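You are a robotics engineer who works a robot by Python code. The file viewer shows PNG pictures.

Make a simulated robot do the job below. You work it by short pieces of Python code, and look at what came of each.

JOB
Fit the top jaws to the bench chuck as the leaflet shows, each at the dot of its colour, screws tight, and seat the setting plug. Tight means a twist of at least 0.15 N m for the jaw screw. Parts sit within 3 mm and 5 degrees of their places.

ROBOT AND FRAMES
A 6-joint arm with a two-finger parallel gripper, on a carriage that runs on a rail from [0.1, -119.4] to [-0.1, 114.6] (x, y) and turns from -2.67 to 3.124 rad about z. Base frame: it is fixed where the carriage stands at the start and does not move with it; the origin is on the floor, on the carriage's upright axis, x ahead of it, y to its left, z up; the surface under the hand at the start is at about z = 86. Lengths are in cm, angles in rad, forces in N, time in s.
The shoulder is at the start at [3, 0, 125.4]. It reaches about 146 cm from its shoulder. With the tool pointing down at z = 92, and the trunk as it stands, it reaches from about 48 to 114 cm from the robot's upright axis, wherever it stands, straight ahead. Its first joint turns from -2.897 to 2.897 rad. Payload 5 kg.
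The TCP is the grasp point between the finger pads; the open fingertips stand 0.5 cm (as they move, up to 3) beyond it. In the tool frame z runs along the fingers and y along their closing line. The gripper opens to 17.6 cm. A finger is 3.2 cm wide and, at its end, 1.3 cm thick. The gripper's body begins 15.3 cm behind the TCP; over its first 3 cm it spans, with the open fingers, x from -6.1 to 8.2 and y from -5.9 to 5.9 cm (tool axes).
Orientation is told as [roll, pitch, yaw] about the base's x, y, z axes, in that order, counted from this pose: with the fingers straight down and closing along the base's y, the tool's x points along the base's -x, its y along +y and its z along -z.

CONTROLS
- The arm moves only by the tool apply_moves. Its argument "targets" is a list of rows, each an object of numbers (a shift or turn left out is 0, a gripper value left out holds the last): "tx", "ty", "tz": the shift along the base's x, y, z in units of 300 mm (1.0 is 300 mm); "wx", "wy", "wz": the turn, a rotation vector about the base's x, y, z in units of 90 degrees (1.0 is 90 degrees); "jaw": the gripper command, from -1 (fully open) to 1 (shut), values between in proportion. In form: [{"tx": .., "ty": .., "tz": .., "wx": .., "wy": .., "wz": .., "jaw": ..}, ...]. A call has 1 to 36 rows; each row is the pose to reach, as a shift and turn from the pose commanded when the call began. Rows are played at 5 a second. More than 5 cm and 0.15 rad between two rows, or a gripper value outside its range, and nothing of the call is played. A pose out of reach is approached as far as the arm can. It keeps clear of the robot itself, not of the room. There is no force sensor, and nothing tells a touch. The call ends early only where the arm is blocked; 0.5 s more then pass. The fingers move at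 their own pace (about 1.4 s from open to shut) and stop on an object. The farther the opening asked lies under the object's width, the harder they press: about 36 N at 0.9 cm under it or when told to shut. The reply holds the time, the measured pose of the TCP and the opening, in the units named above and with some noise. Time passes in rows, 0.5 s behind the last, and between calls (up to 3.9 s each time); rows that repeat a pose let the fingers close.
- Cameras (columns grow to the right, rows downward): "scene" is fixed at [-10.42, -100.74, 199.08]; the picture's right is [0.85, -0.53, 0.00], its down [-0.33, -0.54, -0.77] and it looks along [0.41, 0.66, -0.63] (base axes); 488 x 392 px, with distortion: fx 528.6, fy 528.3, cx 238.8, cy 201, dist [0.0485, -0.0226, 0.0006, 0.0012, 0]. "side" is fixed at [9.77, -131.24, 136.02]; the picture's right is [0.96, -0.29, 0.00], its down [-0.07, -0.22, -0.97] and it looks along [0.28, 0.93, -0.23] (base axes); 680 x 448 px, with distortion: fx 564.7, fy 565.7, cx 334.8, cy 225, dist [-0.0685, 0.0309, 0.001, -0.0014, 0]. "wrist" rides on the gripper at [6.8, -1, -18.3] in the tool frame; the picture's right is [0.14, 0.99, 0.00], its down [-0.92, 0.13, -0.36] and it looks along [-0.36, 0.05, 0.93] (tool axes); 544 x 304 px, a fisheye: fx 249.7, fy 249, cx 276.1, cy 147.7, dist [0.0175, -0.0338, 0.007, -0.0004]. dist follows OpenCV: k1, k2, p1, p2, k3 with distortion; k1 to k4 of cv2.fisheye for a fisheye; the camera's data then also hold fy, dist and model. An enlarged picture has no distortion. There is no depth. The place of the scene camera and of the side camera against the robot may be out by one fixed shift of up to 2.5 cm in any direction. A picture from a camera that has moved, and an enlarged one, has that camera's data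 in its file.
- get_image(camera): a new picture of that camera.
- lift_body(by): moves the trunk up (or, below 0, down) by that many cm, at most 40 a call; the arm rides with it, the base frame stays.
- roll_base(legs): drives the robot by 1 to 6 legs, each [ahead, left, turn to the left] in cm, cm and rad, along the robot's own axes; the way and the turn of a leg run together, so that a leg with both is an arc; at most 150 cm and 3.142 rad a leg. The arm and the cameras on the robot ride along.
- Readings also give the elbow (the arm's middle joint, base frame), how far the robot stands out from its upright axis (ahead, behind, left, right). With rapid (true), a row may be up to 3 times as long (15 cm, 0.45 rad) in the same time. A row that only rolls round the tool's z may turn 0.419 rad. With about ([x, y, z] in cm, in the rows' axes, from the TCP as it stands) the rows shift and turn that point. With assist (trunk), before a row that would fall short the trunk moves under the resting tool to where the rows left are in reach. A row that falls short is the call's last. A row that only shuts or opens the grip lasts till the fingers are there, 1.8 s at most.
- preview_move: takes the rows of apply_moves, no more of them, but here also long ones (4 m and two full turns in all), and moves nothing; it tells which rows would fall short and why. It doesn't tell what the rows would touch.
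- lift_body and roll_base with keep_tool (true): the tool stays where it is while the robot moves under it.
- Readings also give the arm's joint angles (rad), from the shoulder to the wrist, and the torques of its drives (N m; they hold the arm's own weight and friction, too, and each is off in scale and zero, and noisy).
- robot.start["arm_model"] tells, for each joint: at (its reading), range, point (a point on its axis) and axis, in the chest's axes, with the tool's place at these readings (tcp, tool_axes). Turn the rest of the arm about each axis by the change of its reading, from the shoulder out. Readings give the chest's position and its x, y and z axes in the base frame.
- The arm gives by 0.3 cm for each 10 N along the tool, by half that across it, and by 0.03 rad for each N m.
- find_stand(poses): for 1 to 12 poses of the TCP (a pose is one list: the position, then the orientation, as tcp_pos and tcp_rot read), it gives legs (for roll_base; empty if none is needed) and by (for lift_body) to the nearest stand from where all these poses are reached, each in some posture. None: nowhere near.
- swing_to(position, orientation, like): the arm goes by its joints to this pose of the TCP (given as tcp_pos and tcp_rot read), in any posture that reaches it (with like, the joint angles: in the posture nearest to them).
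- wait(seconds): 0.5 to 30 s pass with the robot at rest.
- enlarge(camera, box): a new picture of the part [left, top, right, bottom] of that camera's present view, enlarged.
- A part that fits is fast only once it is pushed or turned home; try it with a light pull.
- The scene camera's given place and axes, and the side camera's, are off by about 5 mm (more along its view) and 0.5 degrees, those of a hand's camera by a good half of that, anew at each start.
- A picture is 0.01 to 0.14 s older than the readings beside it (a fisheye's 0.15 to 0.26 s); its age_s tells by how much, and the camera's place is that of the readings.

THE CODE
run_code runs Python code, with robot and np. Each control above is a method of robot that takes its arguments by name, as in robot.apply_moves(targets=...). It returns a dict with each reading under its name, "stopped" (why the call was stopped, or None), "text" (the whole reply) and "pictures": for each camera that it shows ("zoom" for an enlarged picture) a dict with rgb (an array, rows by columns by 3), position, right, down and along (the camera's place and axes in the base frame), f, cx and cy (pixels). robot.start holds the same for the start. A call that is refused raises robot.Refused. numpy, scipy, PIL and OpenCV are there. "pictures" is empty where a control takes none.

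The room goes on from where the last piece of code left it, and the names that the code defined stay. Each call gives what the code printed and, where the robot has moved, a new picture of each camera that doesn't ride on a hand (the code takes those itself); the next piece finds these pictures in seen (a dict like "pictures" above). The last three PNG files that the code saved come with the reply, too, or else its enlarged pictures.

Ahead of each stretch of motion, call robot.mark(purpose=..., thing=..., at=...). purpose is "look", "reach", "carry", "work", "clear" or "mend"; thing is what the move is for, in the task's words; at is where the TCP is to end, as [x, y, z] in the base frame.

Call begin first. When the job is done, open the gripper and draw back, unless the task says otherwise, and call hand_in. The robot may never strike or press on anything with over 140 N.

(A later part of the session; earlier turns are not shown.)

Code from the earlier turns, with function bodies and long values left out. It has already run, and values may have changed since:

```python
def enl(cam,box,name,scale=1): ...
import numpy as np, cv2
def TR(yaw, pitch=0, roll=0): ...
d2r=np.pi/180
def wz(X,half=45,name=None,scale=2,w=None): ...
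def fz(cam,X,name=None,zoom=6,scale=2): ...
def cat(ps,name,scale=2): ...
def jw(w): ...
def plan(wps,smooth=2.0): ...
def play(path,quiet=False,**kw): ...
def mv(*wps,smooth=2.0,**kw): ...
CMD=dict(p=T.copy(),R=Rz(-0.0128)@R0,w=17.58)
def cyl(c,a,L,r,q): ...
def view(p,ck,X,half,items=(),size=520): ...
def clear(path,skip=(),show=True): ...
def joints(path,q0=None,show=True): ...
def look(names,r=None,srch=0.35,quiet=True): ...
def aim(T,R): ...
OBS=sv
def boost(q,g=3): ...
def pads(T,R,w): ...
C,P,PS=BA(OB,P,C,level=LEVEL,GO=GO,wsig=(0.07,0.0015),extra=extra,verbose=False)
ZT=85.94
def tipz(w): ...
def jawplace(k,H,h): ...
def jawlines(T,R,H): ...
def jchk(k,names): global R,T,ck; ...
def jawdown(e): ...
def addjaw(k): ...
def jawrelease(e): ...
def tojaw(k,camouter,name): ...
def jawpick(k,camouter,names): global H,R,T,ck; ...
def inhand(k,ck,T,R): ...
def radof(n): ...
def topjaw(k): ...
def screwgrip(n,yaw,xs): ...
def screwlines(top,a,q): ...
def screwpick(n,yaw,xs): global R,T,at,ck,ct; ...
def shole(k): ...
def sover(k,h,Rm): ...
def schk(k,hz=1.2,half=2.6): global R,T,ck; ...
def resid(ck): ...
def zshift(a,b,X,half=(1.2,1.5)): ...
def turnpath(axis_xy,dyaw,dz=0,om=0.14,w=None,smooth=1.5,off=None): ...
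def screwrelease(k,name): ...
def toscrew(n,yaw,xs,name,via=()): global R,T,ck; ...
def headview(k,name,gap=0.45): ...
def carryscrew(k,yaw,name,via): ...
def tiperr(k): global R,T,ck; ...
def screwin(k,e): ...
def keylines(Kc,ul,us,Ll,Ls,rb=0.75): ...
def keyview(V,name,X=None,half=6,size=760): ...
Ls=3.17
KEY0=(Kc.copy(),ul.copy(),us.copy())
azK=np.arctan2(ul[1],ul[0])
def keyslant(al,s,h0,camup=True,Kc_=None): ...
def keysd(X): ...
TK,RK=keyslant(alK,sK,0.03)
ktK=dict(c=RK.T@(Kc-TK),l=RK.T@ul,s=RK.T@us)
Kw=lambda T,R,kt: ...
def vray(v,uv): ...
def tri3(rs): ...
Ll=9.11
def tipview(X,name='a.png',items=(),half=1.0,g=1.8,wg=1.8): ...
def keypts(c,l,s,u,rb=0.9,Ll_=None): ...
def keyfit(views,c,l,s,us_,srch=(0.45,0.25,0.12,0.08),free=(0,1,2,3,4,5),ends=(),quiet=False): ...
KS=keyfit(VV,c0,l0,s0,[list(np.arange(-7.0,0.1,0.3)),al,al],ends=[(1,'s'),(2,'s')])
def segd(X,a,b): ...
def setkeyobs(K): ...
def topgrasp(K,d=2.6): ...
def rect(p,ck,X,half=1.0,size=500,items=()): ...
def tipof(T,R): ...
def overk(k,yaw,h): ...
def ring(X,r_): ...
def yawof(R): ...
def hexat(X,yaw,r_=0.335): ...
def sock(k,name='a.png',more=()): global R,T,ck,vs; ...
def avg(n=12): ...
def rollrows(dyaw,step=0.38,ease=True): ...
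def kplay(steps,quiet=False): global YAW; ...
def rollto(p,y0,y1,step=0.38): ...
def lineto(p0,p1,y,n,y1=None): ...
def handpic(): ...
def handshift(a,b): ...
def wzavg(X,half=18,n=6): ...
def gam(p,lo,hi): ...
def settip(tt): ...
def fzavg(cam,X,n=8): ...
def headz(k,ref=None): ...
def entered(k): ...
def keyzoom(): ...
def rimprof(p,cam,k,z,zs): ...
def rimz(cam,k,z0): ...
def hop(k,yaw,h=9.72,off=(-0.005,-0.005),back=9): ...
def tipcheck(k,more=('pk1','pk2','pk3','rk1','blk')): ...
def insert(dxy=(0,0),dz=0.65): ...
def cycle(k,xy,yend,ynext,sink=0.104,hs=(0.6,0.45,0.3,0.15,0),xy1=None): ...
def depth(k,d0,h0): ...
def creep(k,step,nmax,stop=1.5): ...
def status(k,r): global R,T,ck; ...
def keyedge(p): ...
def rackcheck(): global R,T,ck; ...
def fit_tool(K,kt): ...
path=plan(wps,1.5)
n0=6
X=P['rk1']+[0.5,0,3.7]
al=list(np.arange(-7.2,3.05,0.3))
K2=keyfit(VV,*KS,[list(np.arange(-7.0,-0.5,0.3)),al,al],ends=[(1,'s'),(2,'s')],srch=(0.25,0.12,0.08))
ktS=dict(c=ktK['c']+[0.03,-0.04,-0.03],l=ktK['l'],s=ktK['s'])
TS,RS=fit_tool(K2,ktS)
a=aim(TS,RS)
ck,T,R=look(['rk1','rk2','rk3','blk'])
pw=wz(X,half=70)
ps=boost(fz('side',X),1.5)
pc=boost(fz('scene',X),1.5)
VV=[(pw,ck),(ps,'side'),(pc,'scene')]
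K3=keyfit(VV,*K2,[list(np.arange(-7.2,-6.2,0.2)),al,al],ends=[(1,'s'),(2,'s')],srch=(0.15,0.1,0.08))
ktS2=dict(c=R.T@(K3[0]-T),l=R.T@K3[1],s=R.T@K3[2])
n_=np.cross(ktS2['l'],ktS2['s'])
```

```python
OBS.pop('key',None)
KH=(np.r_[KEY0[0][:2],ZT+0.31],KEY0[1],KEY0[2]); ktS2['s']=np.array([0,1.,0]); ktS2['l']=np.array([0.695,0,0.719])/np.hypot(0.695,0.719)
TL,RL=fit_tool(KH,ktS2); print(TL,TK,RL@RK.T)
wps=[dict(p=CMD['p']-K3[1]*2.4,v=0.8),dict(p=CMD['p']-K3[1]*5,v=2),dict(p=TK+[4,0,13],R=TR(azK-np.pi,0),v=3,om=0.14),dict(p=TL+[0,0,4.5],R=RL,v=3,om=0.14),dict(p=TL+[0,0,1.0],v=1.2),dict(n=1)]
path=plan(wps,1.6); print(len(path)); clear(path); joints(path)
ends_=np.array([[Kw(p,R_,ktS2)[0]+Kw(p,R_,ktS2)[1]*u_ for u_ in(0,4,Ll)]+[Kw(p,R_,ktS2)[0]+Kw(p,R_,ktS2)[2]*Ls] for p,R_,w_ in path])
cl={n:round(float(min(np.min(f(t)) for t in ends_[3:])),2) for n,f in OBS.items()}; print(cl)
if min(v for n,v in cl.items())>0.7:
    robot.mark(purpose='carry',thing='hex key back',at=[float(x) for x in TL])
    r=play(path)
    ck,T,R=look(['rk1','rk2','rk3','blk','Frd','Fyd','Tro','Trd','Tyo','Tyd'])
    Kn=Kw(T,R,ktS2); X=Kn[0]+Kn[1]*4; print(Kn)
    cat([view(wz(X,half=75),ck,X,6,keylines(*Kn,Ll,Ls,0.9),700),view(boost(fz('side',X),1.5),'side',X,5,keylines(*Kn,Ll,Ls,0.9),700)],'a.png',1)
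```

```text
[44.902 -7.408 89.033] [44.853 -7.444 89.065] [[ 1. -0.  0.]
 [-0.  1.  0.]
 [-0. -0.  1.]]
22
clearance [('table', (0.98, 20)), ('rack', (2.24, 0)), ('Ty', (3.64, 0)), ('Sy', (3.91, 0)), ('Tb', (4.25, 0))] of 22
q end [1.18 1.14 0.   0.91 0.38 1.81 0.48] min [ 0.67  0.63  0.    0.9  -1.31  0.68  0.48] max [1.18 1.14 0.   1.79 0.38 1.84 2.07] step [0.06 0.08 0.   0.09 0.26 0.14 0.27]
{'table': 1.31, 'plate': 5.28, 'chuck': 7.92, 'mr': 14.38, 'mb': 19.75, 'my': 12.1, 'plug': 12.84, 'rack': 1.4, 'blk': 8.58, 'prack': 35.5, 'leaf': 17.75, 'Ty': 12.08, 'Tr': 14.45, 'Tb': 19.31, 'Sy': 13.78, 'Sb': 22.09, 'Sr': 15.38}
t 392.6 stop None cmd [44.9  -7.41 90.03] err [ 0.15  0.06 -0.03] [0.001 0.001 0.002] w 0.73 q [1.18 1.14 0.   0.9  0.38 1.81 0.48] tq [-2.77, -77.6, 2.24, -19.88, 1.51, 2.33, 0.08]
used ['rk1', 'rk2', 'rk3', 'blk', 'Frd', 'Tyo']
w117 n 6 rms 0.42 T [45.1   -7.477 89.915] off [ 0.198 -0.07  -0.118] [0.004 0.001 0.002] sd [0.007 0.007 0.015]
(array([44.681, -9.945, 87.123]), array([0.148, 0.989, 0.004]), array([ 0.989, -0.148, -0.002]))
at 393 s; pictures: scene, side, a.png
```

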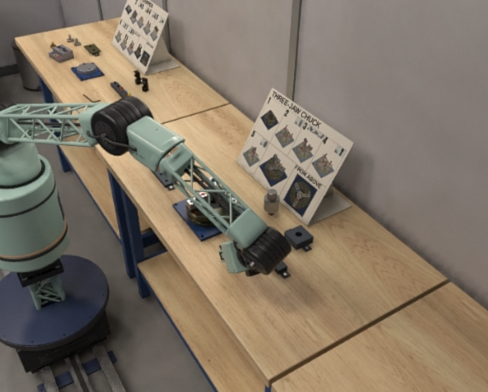

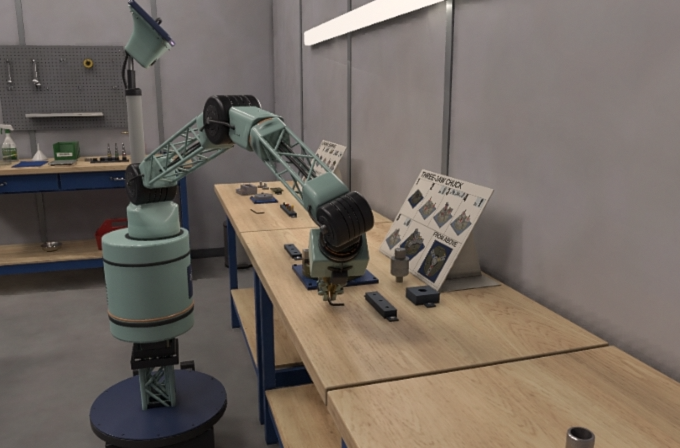

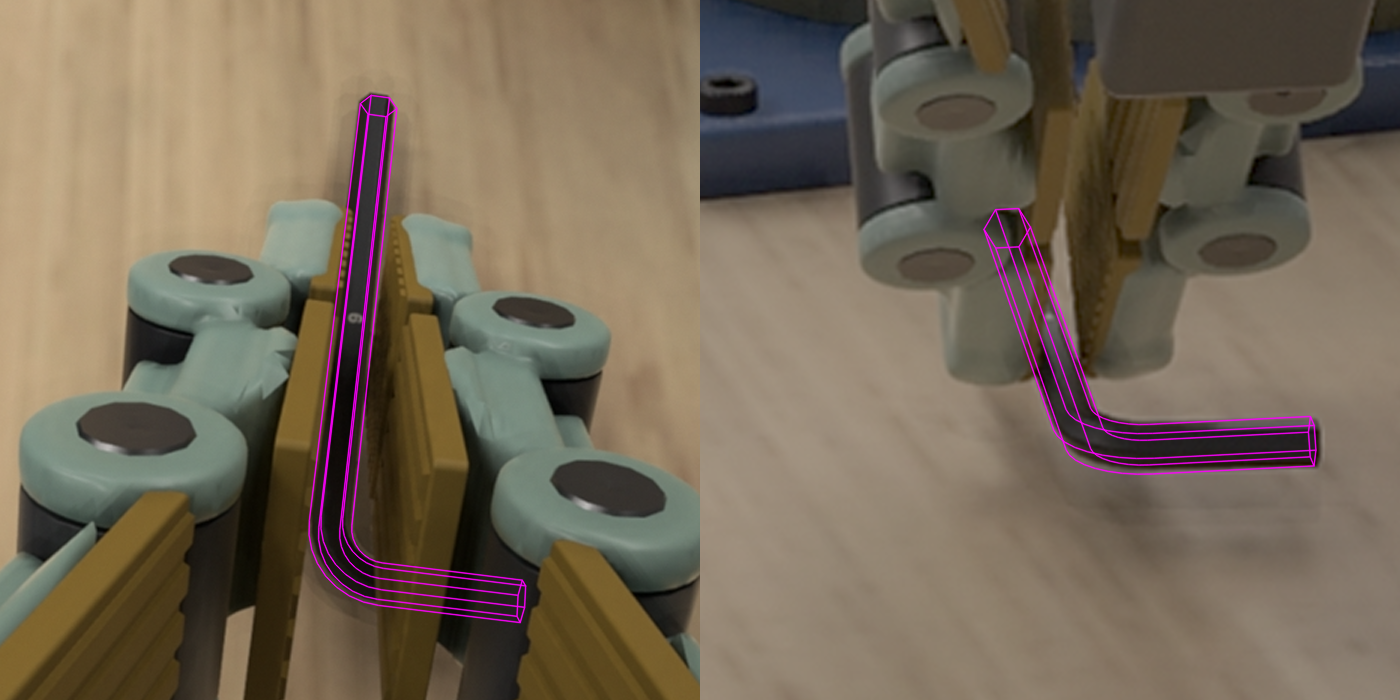

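```python
Xp=np.array([68.45,4.45,90.6])
PS=fzavg('side',Xp,4); PCp=fzavg('scene',Xp,4); PWp=wz(Xp,half=50); ckP=ck
cat([view(boost(PS,1.4),'side',Xp,6,[],700),view(boost(PCp,1.4),'scene',Xp,6,[],700),view(boost(PWp,1.2),ckP,Xp,6,[],700)],'a.png',0.9)
l1=enl('scene',[240,135,320,205],None,2); cat([l1],'b.png',2.2)
print({k:P[k] for k in('plug','pl_s1','pl_s2','pl_s3','blk','c')})
```

```text
{'plug': array([68.463,  4.438, 95.318]), 'pl_s1': array([43.317, 23.663, 87.488]), 'pl_s2': array([43.349,  5.476, 87.498]), 'pl_s3': array([61.549,  5.478, 87.484]), 'blk': array([ 68.501, -10.405,  88.56 ]), 'c': array([52.452, 14.596, 90.899])}
at 393 s; pictures: a.png, b.png
```

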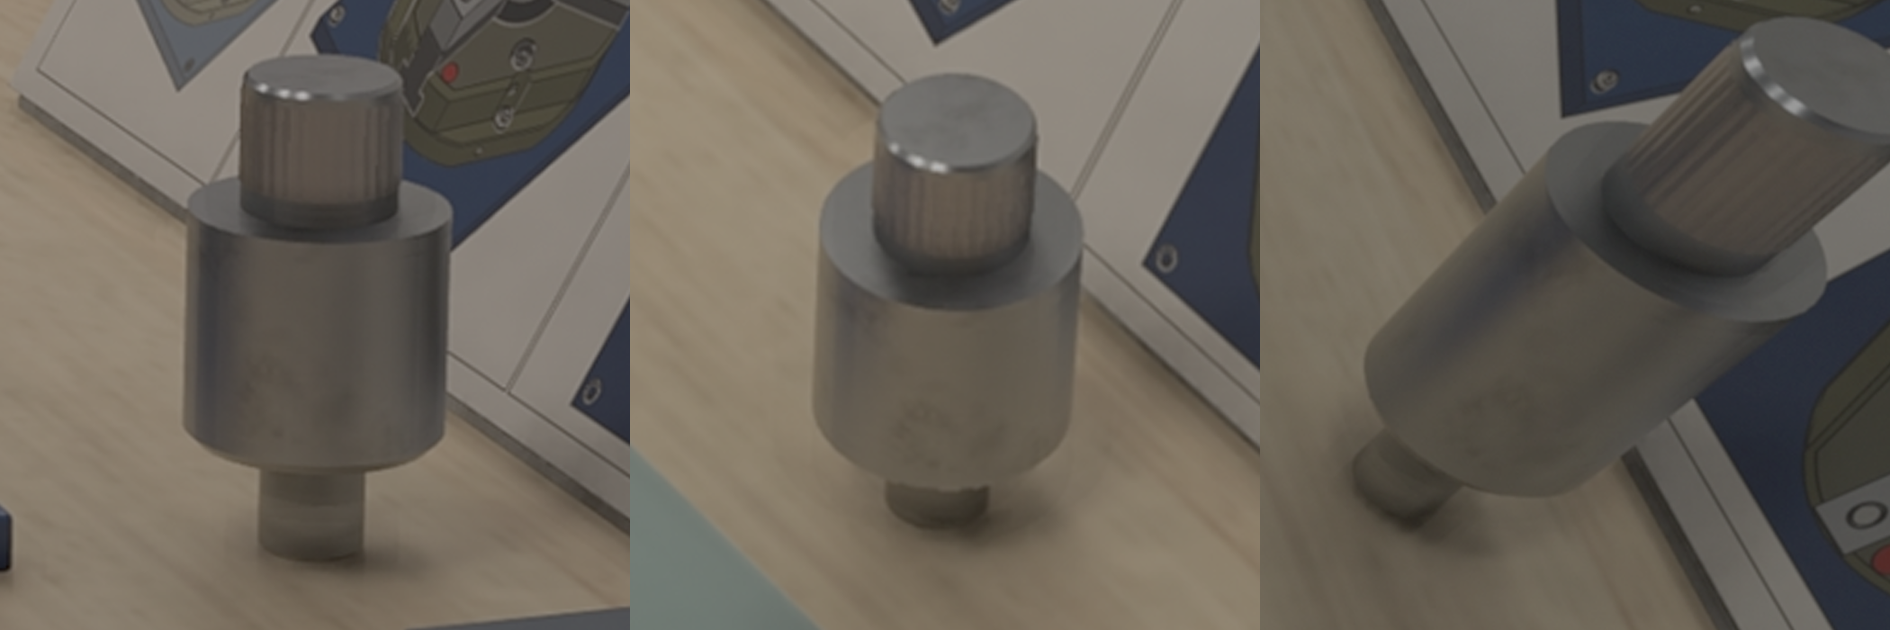

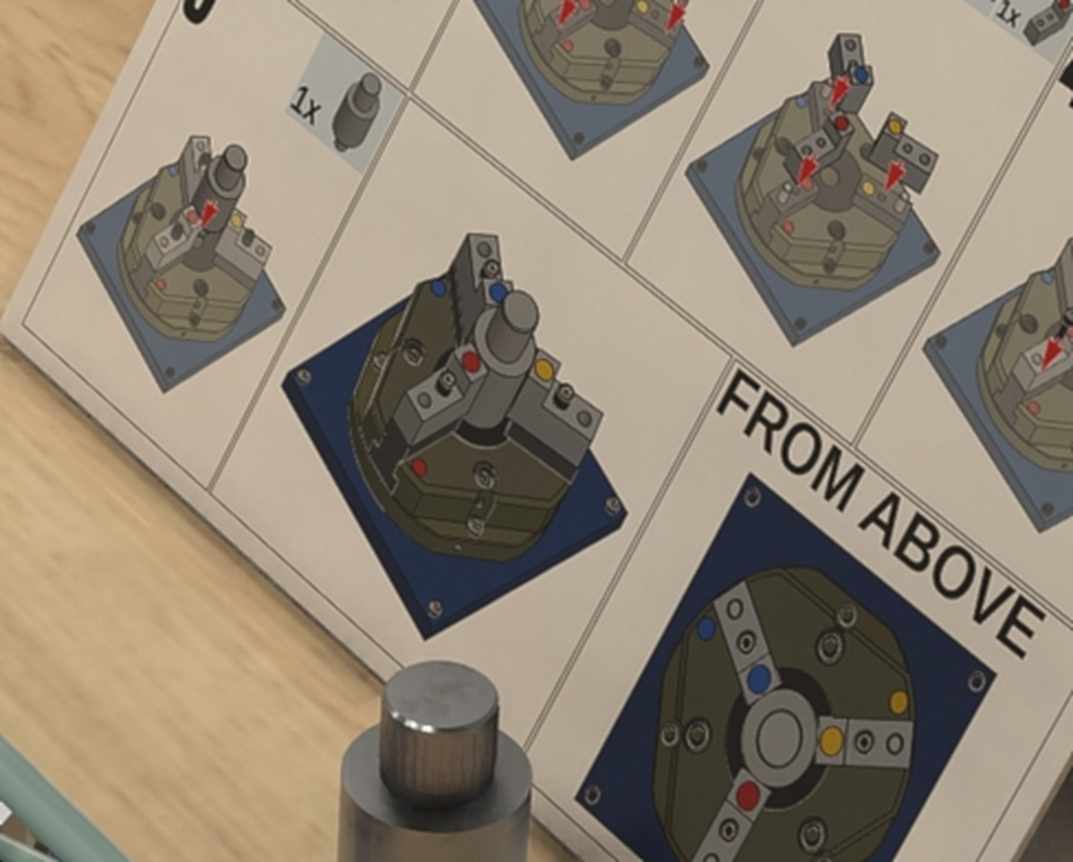

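```python
PG=dict(sp=(0.0,2.0,1.0),body=(2.25,6.8,2.5),knob=(6.8,9.35,1.52))
def pluglines(b,a,q):
    a=np.array(a,float); o=[]
    for z0,z1,r_ in PG.values(): o+=cyl(b+a*(z0+z1)/2,a,z1-z0,r_,q)
    return o
PB=np.array([68.46,4.44,ZT+0.01])
VP=((boost(PS,1.4),'side'),(boost(PCp,1.4),'scene'),(boost(PWp,1.2),ckP))
cat([view(p,k,Xp,5.6,lambda q:pluglines(PB,[0,0,1],q),900) for p,k in VP[:2]],'a.png',1)
cat([view(p,k,Xp+[0,0,0.5],6.5,lambda q:pluglines(PB,[0,0,1],q),900) for p,k in VP[2:]],'b.png',1)
```

```text
at 393 s; pictures: a.png, b.png
```

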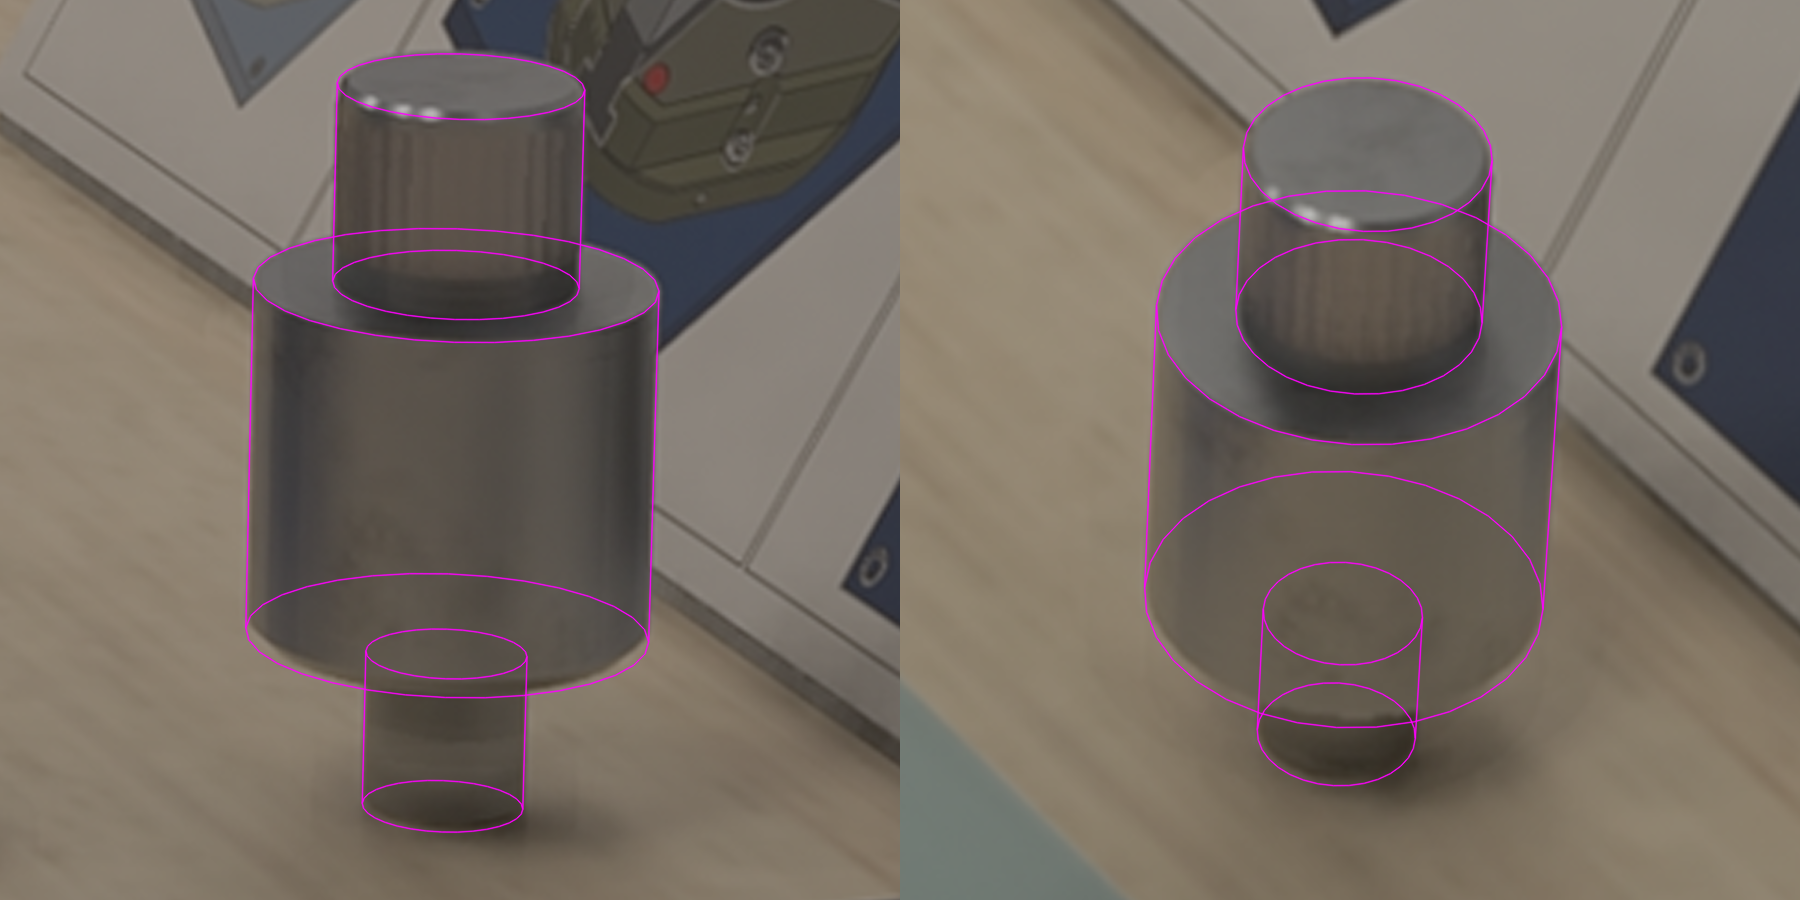

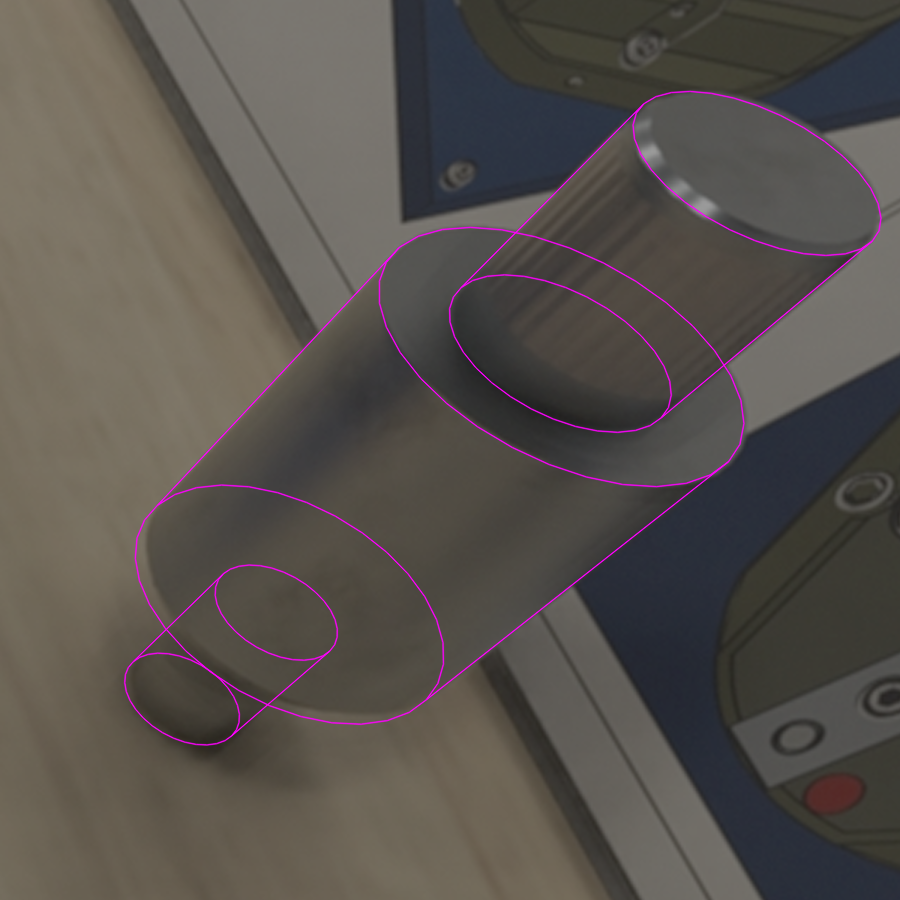

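```python
PG['body']=(2.4,6.8,2.5); PG['knob']=(6.8,9.4,1.5)
pl=CMD['p']+[-0.1,0.03,-0.87]
r=mv(dict(p=pl+[0,0,0.25],v=0.4),dict(p=pl,v=0.2),smooth=0.3)
robot.mark(purpose='clear',thing='hex key',at=[float(x) for x in pl+[0,-1,4]])
r=mv(dict(w=2.2,n=2),dict(p=pl+[0,-1,4],v=1.5),smooth=0.5)
RP=TR(d2r*-90); TP=np.r_[PB[:2],PB[2]+6.8+0.4+tipz(3.0)]; print(TP,tipz(3.0),tipz(5.2))
wps=[dict(p=np.array([53,-4,101.]),R=TR(azK,0.45,np.pi),v=3.5,om=0.13,w=3.5),dict(p=TP+[0,0,6.5],R=RP,v=3.5,om=0.13,w=5.2),dict(p=TP+[0,0,3.2],v=1.2),dict(n=1)]
path=plan(wps,2.5); print(len(path)); clear(path); joints(path)
cat([view(boost(fz('side',KH[0]+KH[1]*4),1.5),'side',KH[0]+KH[1]*4,5,keylines(*KH,Ll,Ls,0.9),700)],'a.png',1)
```

```text
t 393.6 stop None cmd [44.8  -7.38 89.16] err [ 0.07  0.18 -0.02] [-0.     0.001  0.003] w 0.73 q [1.18 1.14 0.   0.92 0.38 1.8  0.47] tq [-0.79, -77.59, 1.75, -18.17, 1.51, 2.03, 0.05]
t 395.4 stop None cmd [44.8  -8.38 93.16] err [ 0.16  0.1  -0.19] [-0.001 -0.     0.002] w 2.16 q [1.18 1.13 0.   0.86 0.38 1.86 0.5 ] tq [-3.04, -77.0, 3.09, -18.82, 1.62, 2.07, 0.14]
[68.46  4.44 95.97] 2.82 2.8017119999999998
15
clearance [('plug', (0.97, 14)), ('table', (4.61, 0)), ('Ty', (6.62, 6)), ('leaf', (6.69, 13)), ('rack', (6.76, 1))] of 15
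q end [ 0.74  0.74  0.    1.35 -0.    1.04  0.81] min [ 0.74  0.73  0.    0.87 -0.    1.04  0.5 ] max [1.18 1.11 0.   1.35 0.38 1.84 0.81] step [0.06 0.07 0.   0.07 0.06 0.1  0.05]
at 395 s; pictures: scene, side, a.png
```

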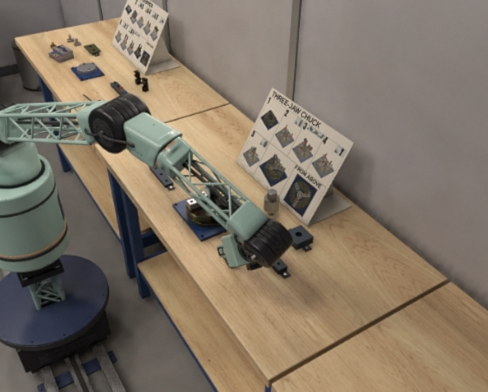

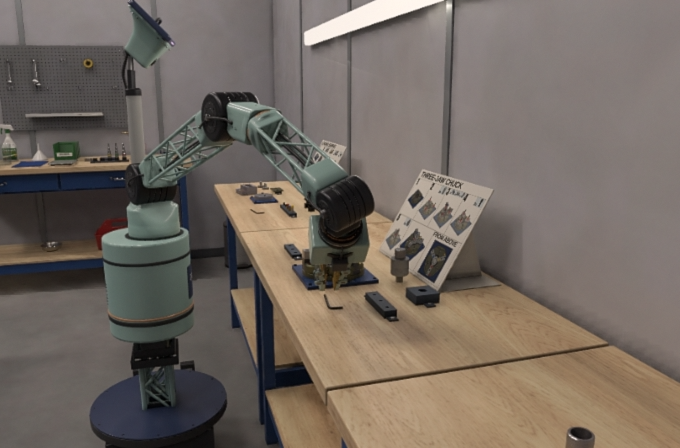

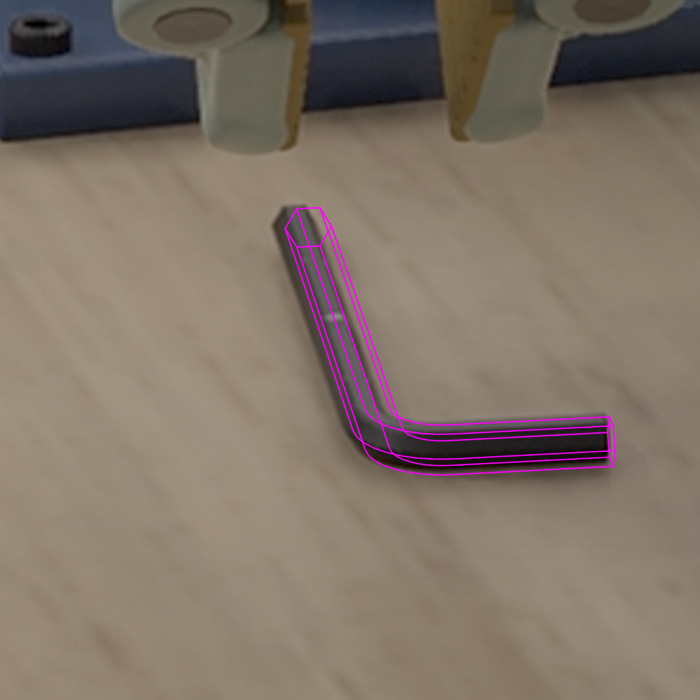

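```python
robot.mark(purpose='reach',thing='setting plug',at=[float(x) for x in TP])
r=play(path)
PL_=['blk','rk1','rk2','Fyd','Tyo','Tyd','Fbd','Tbd','Tbo','c','Trd','Tro']
ck,T,R=look(PL_)
X=PB+[0,0,8.5]; it=lambda q:pluglines(PB,[0,0,1],q)+pads(T,R,5.2)
cat([view(p,k,X,5,it,700) for p,k in((wz(X,half=70),ck),(boost(fz('side',X),1.4),'side'),(boost(fz('scene',X),1.4),'scene'))],'a.png',0.9)
print('plug in tool',R.T@(PB+[0,0,9.4]-T))
```

```text
t 398.8 stop None cmd [68.46  4.44 99.17] err [-0.06  0.08 -0.09] [ 0.001 -0.    -0.001] w 5.18 q [0.74 0.74 0.   1.36 0.   1.04 0.81] tq [-2.82, -65.86, 1.0, -20.84, 0.4, 0.02, 0.15]
used ['blk', 'Fyd', 'Tyo', 'Tyd', 'c', 'Trd', 'Tro']
w118 n 7 rms 0.49 T [68.425  4.445 98.994] off [-0.035  0.005 -0.176] [0.002 0.    0.001] sd [0.01  0.01  0.013]
plug in tool [-0.011  0.036  3.644]
at 399 s; pictures: scene, side, a.png
```

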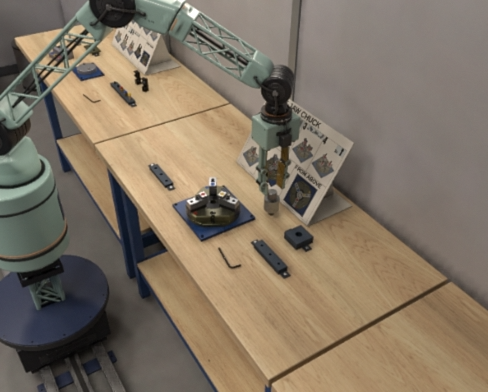

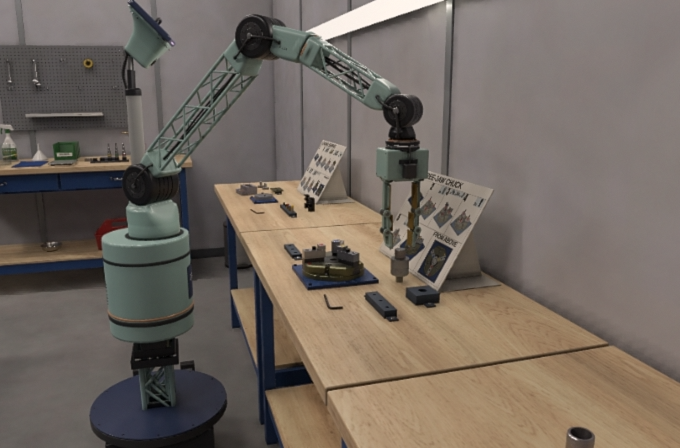

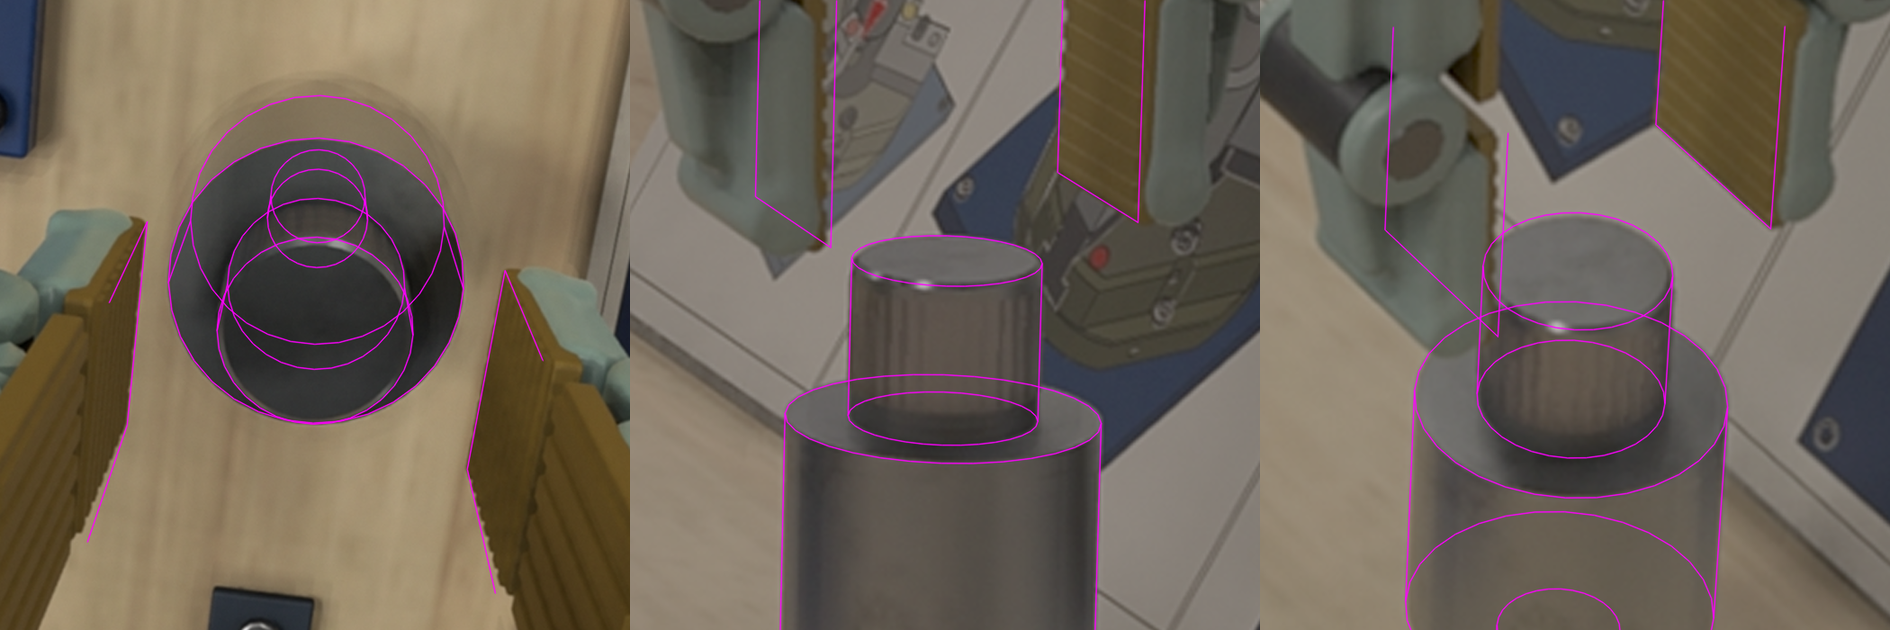

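```python
a=aim(TP,RP)
r=mv(dict(p=a['p']+[0.02,0,0.5],v=1.2,w=4.2),dict(p=a['p']+[0.02,0,0],v=0.4,w=3.8),dict(w=1.6,n=1),dict(n=3),smooth=0.6)
ck,T,R=look(PL_)
X=PB+[0,0,6]; it=lambda q:pluglines(PB,[0,0,1],q)+pads(T,R,3.0)
cat([view(p,k,X,6.5,it,700) for p,k in((wz(X,half=70),ck),(boost(fz('side',X),1.4),'side'),(boost(fz('scene',X),1.4),'scene'))],'a.png',0.9)
PT=dict(b=R.T@(PB-T),a=R.T@np.array([0,0,1.])); print(PT)
```

```text
t 400.9 stop None cmd [68.51  4.43 96.15] err [-0.   -0.01  0.01] [ 0.002  0.004 -0.   ] w 2.99 q [0.74 0.77 0.   1.38 0.   1.   0.81] tq [-2.59, -65.45, 2.17, -19.84, 0.38, -0.25, 0.02]
used ['blk', 'rk1', 'Fyd', 'Tyo', 'Tyd', 'c', 'Trd', 'Tro']
w119 n 8 rms 0.53 T [68.502  4.421 96.083] off [-0.013 -0.014 -0.063] [0.003 0.002 0.001] sd [0.006 0.007 0.011]
{'b': array([-0.014, -0.017, 10.134]), 'a': array([ 0.003, -0.002, -1.   ])}
at 401 s; pictures: scene, side, a.png
```

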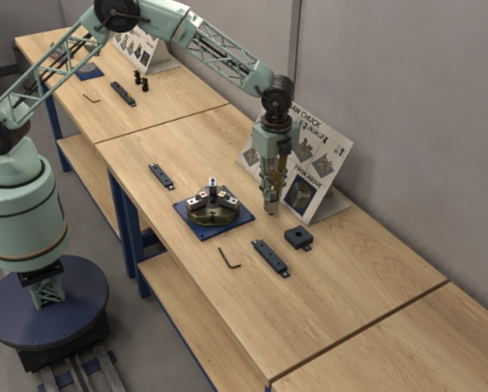

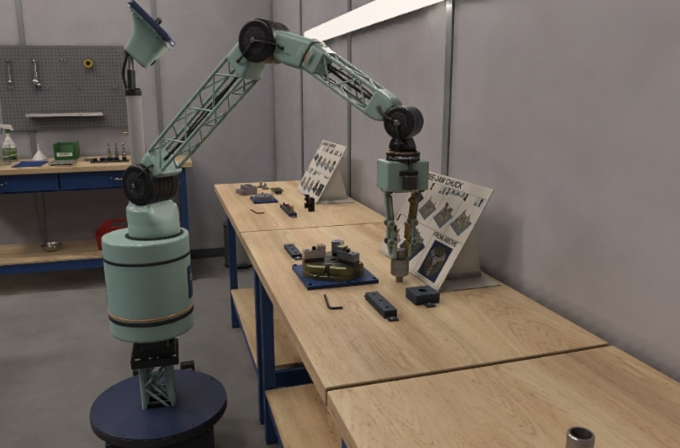

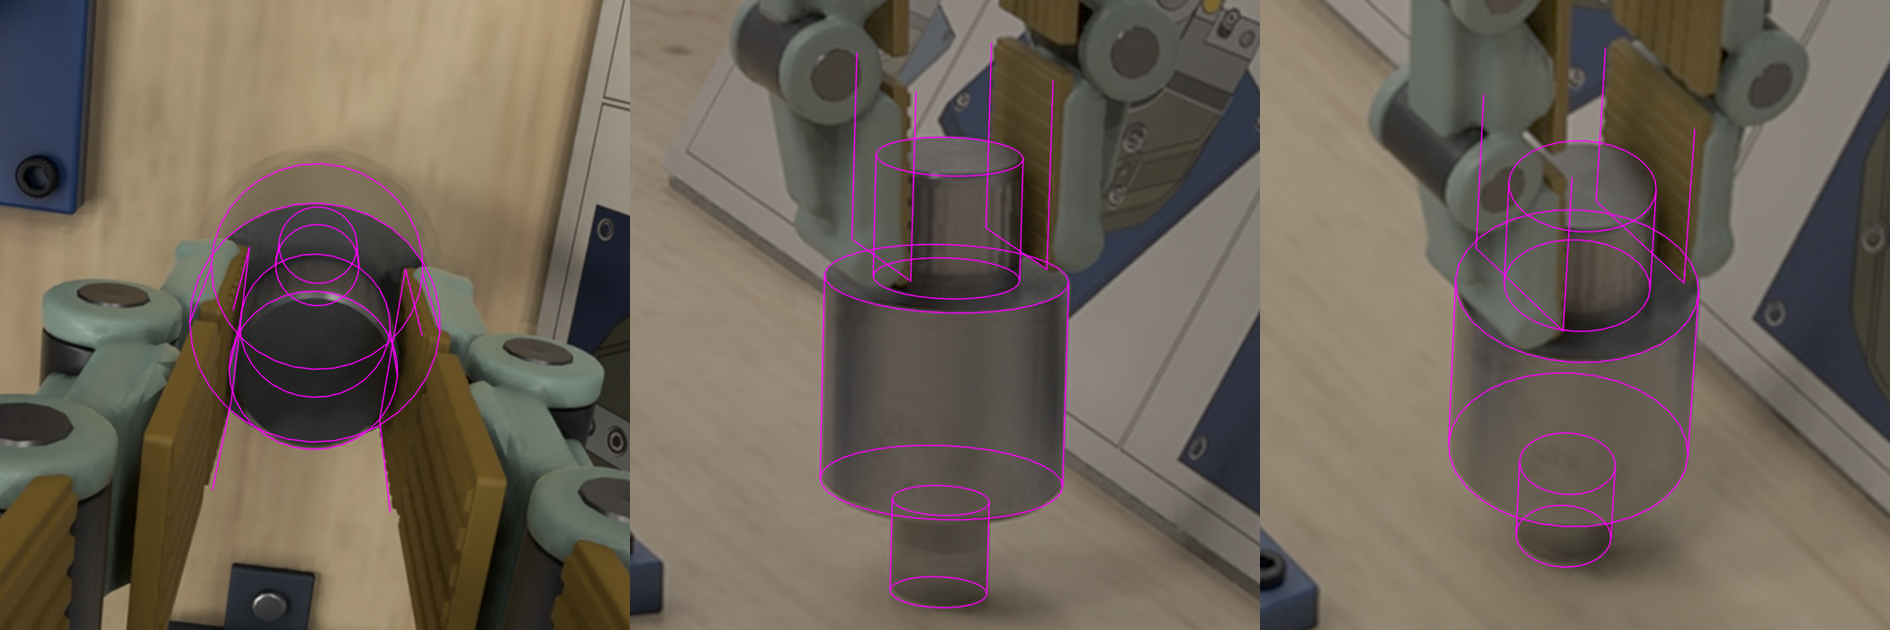

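```python
OBS.pop('plug',None)
TC=np.r_[P['c'][:2],P['c'][2]-2.0]-RP@PT['b']; print(TC)
robot.mark(purpose='carry',thing='setting plug',at=[float(x) for x in TC])
p0=CMD['p'].copy()
r=mv(dict(p=p0+[0,0,1.6],v=0.6),dict(n=1))
ck,T,R=look(PL_)
X=T+R@PT['b']+[0,0,6]; it=lambda q:pluglines(T+R@PT['b'],R@PT['a'],q)+pads(T,R,3.0)
cat([view(p,k,X,6.5,it,700) for p,k in((wz(X,half=70),ck),(boost(fz('side',X),1.4),'side'),(boost(fz('scene',X),1.4),'scene'))],'a.png',0.9)
```

```text
[52.469 14.611 99.032]
t 402.6 stop None cmd [68.51  4.43 97.75] err [ 0.06 -0.   -0.19] [ 0.002  0.004 -0.   ] w 2.99 q [0.74 0.76 0.   1.36 0.   1.03 0.81] tq [-0.2, -72.56, 1.24, -23.51, 0.21, 0.47, -0.07]
used ['blk', 'rk1', 'Fyd', 'Tyo', 'Tyd', 'c', 'Trd', 'Tro']
w120 n 8 rms 0.71 T [68.577  4.379 97.641] off [ 0.062 -0.056 -0.105] [0.003 0.003 0.001] sd [0.008 0.008 0.012]
at 403 s; pictures: scene, side, a.png
```

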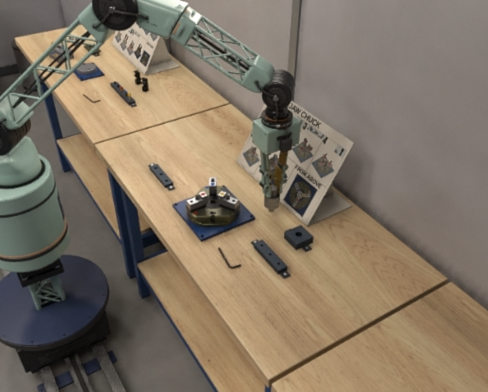

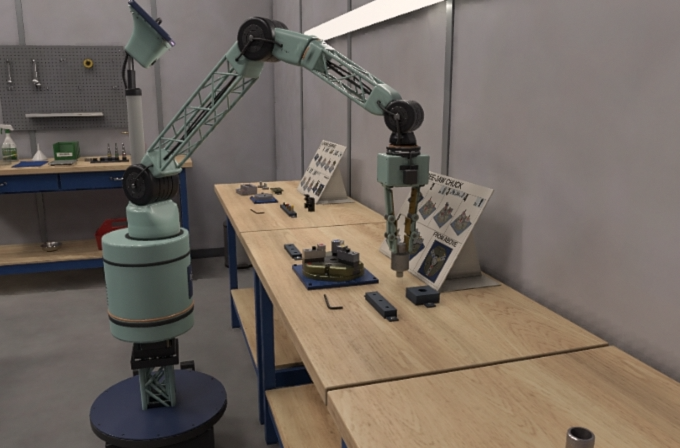

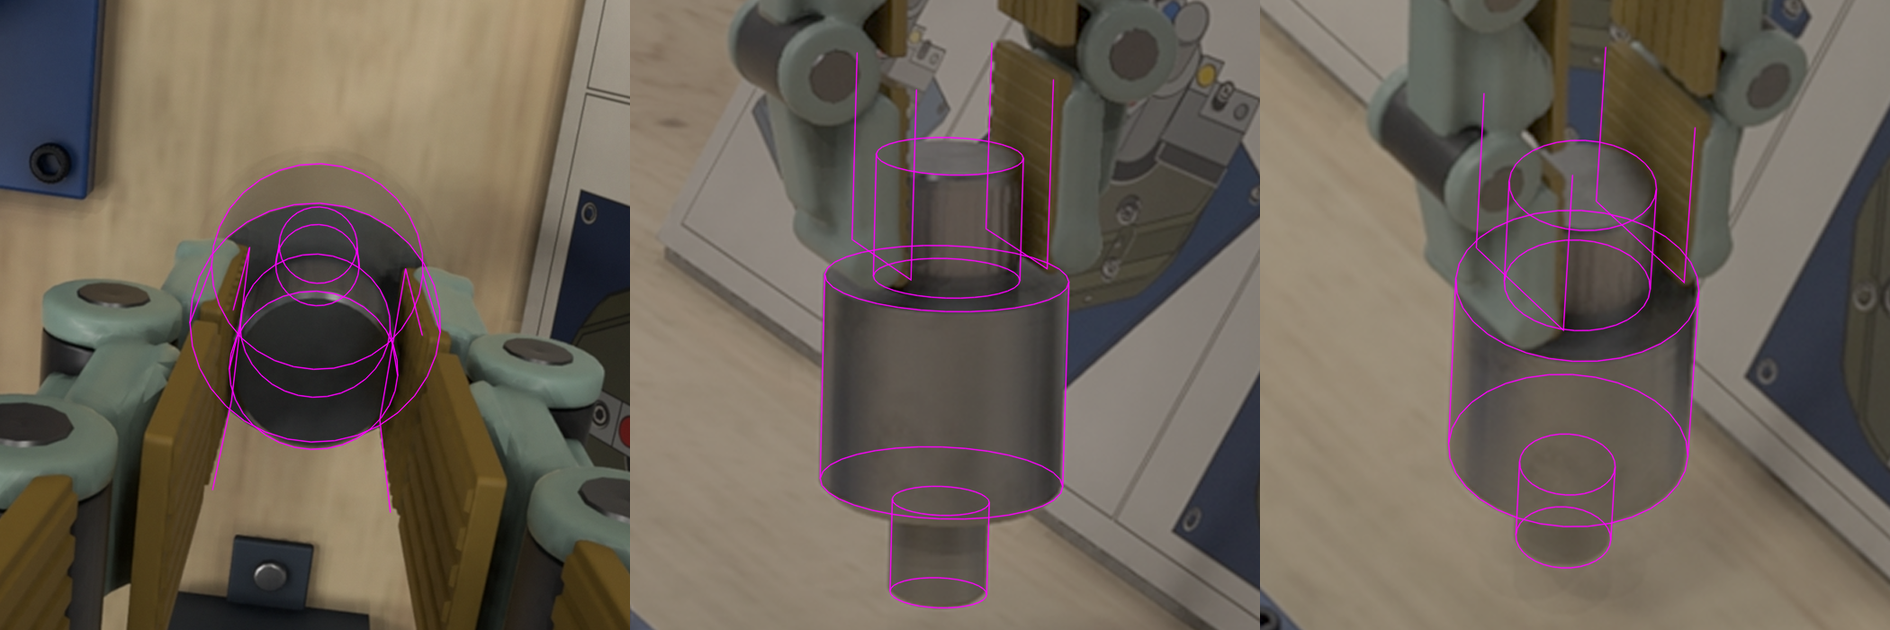

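```python
Th=np.r_[TC[:2],104.3]
wps=[dict(p=np.array([66.5,5.7,105.5]),v=2.2),dict(p=np.array([60,9.8,107.6]),v=2.2),dict(p=np.r_[TC[:2],107.3],v=2.0),dict(p=Th,v=0.8),dict(n=1)]
path=plan(wps,2.0); print(len(path)); clear(path); joints(path)
th=np.linspace(0,2*np.pi,24,endpoint=False); rg=np.stack([np.cos(th),np.sin(th),0*th],1)
def plugpts(p): b=p+RP@PT['b']; return np.vstack([b+rg,b+[0,0,2.0]+2.1*rg,b+[0,0,2.4]+2.5*rg,b+[0,0,4.4]+2.5*rg])
cl=[min(float(np.min(f(plugpts(p)))) for n,f in OBS.items()) for p,R_,w_ in path]; print(np.round(cl,1))
if min(cl)>0.4:
    r=play(path)
    PC_=['Fyd','Frd','Fbd','Tyo','Tro','Tbo','Trd','Tyd','Tbd','pk1','pk2','pk3','rk1']
    ck,T,R=look(PC_); b=T+R@PT['b']; ax=R@PT['a']; print('spigot',b-P['c'],'body bottom',b+ax*2.2-P['c'],ax)
    X=b+[0,0,3]; it=lambda q:pluglines(b,ax,q)
    cat([view(p,k,X,5.5,it,700) for p,k in((wz(X,half=70),ck),(boost(fz('side',X),1.4),'side'),(boost(fz('scene',X),1.4),'scene'))],'a.png',0.9)
```

```text
19
clearance [('Ty', (5.97, 17)), ('Tb', (5.97, 17)), ('Tr', (5.99, 18)), ('Sb', (6.5, 17)), ('Sy', (6.51, 18))] of 19
q end [ 0.79  0.45  0.    1.8  -0.    0.89  0.76] min [ 0.74  0.43  0.    1.37 -0.    0.89  0.76] max [ 0.79  0.75  0.    1.8  -0.    1.1   0.81] step [0.01 0.03 0.   0.05 0.   0.02 0.01]
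[2.2 3.7 5.7 7.  6.6 5.8 4.5 3.7 3.  2.1 1.8 1.7 1.8 1.8 1.6 1.5 1.  0.8 0.8]
t 406.5 stop None cmd [ 52.47  14.61 104.3 ] err [ 0.13 -0.21 -0.21] [ 0.002  0.004 -0.   ] w 2.99 q [0.79 0.46 0.   1.8  0.   0.89 0.76] tq [-2.18, -54.94, 1.32, -23.97, 0.53, 0.18, -0.27]
used ['Tro', 'Trd', 'Fbd', 'Tbo', 'Tbd', 'rk1']
w121 n 6 rms 1.61 T [ 52.568  14.525 104.2  ] off [ 0.099 -0.086 -0.1  ] [0.004 0.002 0.001] sd [0.014 0.007 0.017]
spigot [ 0.078 -0.046  3.168] body bottom [ 0.077 -0.047  5.368] [-0.    -0.001  1.   ]
at 406 s; pictures: scene, side, a.png
```

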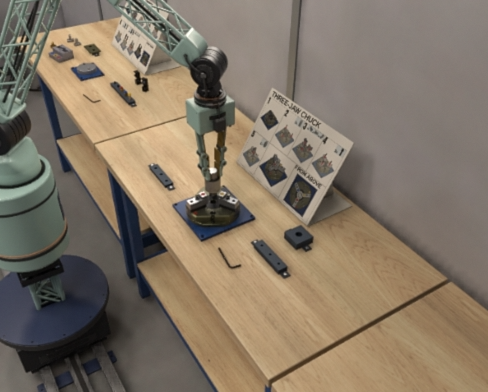

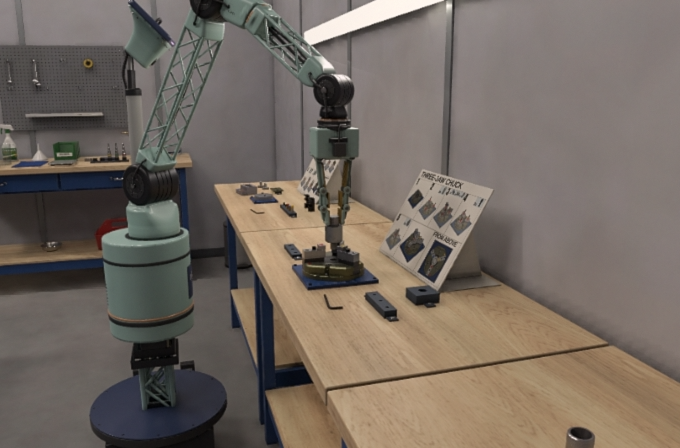

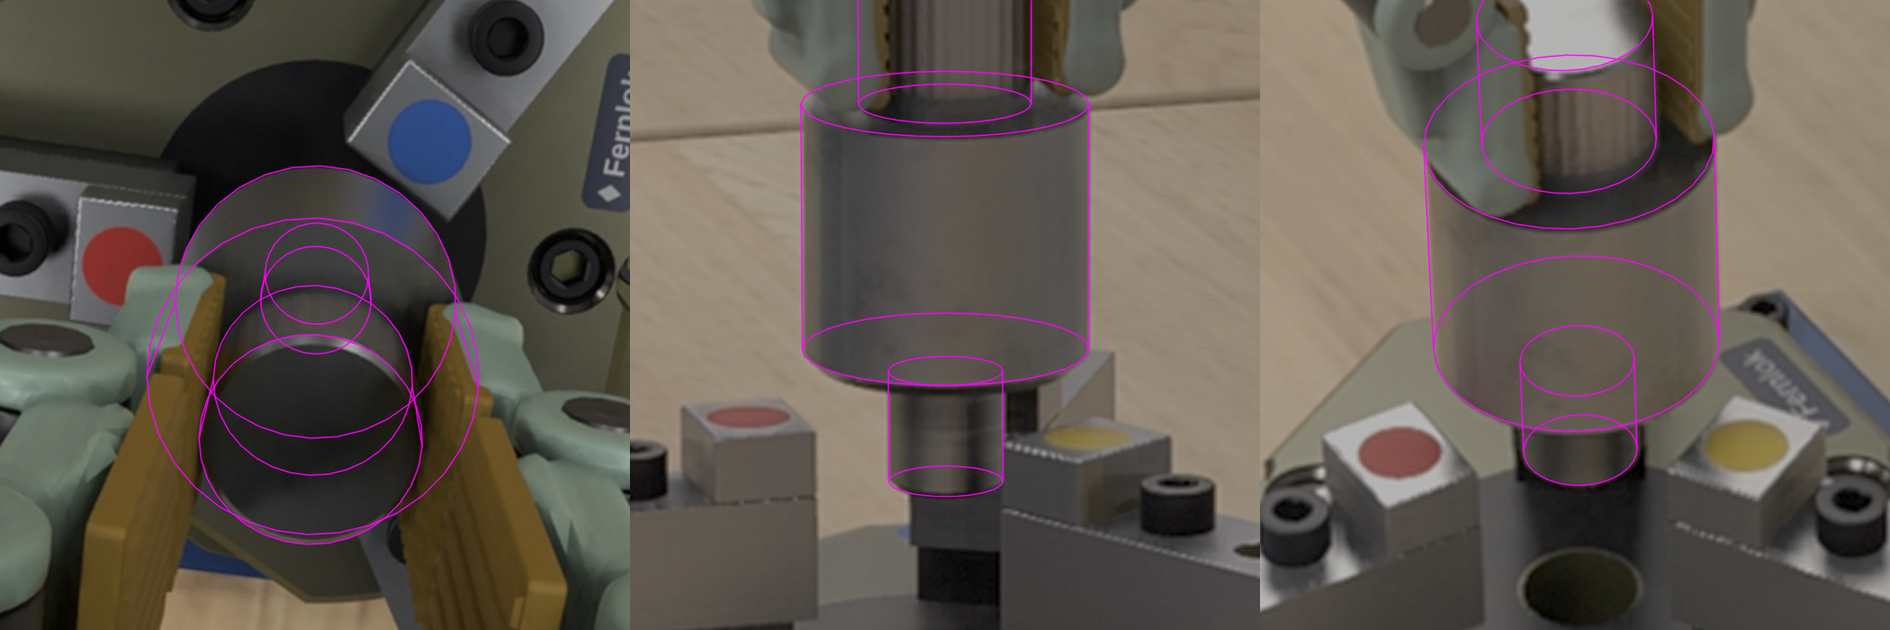

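```python
p0=CMD['p'].copy(); xy=p0[:2]+[-0.055,0.035]
r=mv(dict(p=np.r_[xy,103.9],v=0.3),dict(p=np.r_[xy,103.0],v=0.3),dict(p=np.r_[xy,101.45],v=0.5),dict(n=1),smooth=0.2)
def plugcheck():
    global ck,T,R,b,ax
    ck,T,R=look(PC_); b=T+R@PT['b']; ax=R@PT['a']; print('spigot',b-P['c'],'body bottom',b+ax*2.2-P['c'],ax)
    X=b+[0,0,4]; it=lambda q:pluglines(b,ax,q)+['c']
    cat([view(p,k,X,6,it,700) for p,k in((wz(X,half=70),ck),(boost(fz('side',X),1.4),'side'),(boost(fz('scene',X),1.4),'scene'))],'a.png',0.9)
plugcheck()
```

```text
t 408.3 stop None cmd [ 52.41  14.65 101.45] err [ 0.06  0.02 -0.05] [-0.002  0.006  0.001] w 2.99 q [ 0.79  0.48  0.    1.83 -0.    0.83  0.77] tq [-3.43, -57.0, 1.08, -21.05, 0.87, 0.42, 0.04]
used ['Tro', 'Fbd', 'Tbo', 'Tbd', 'rk1']
w122 n 5 rms 2.02 T [ 52.566  14.547 101.455] off [ 0.152 -0.099  0.005] [0.    0.004 0.001] sd [0.011 0.005 0.015]
spigot [ 0.052 -0.06   0.423] body bottom [ 0.056 -0.054  2.623] [0.002 0.003 1.   ]
at 408 s; pictures: scene, side, a.png
```

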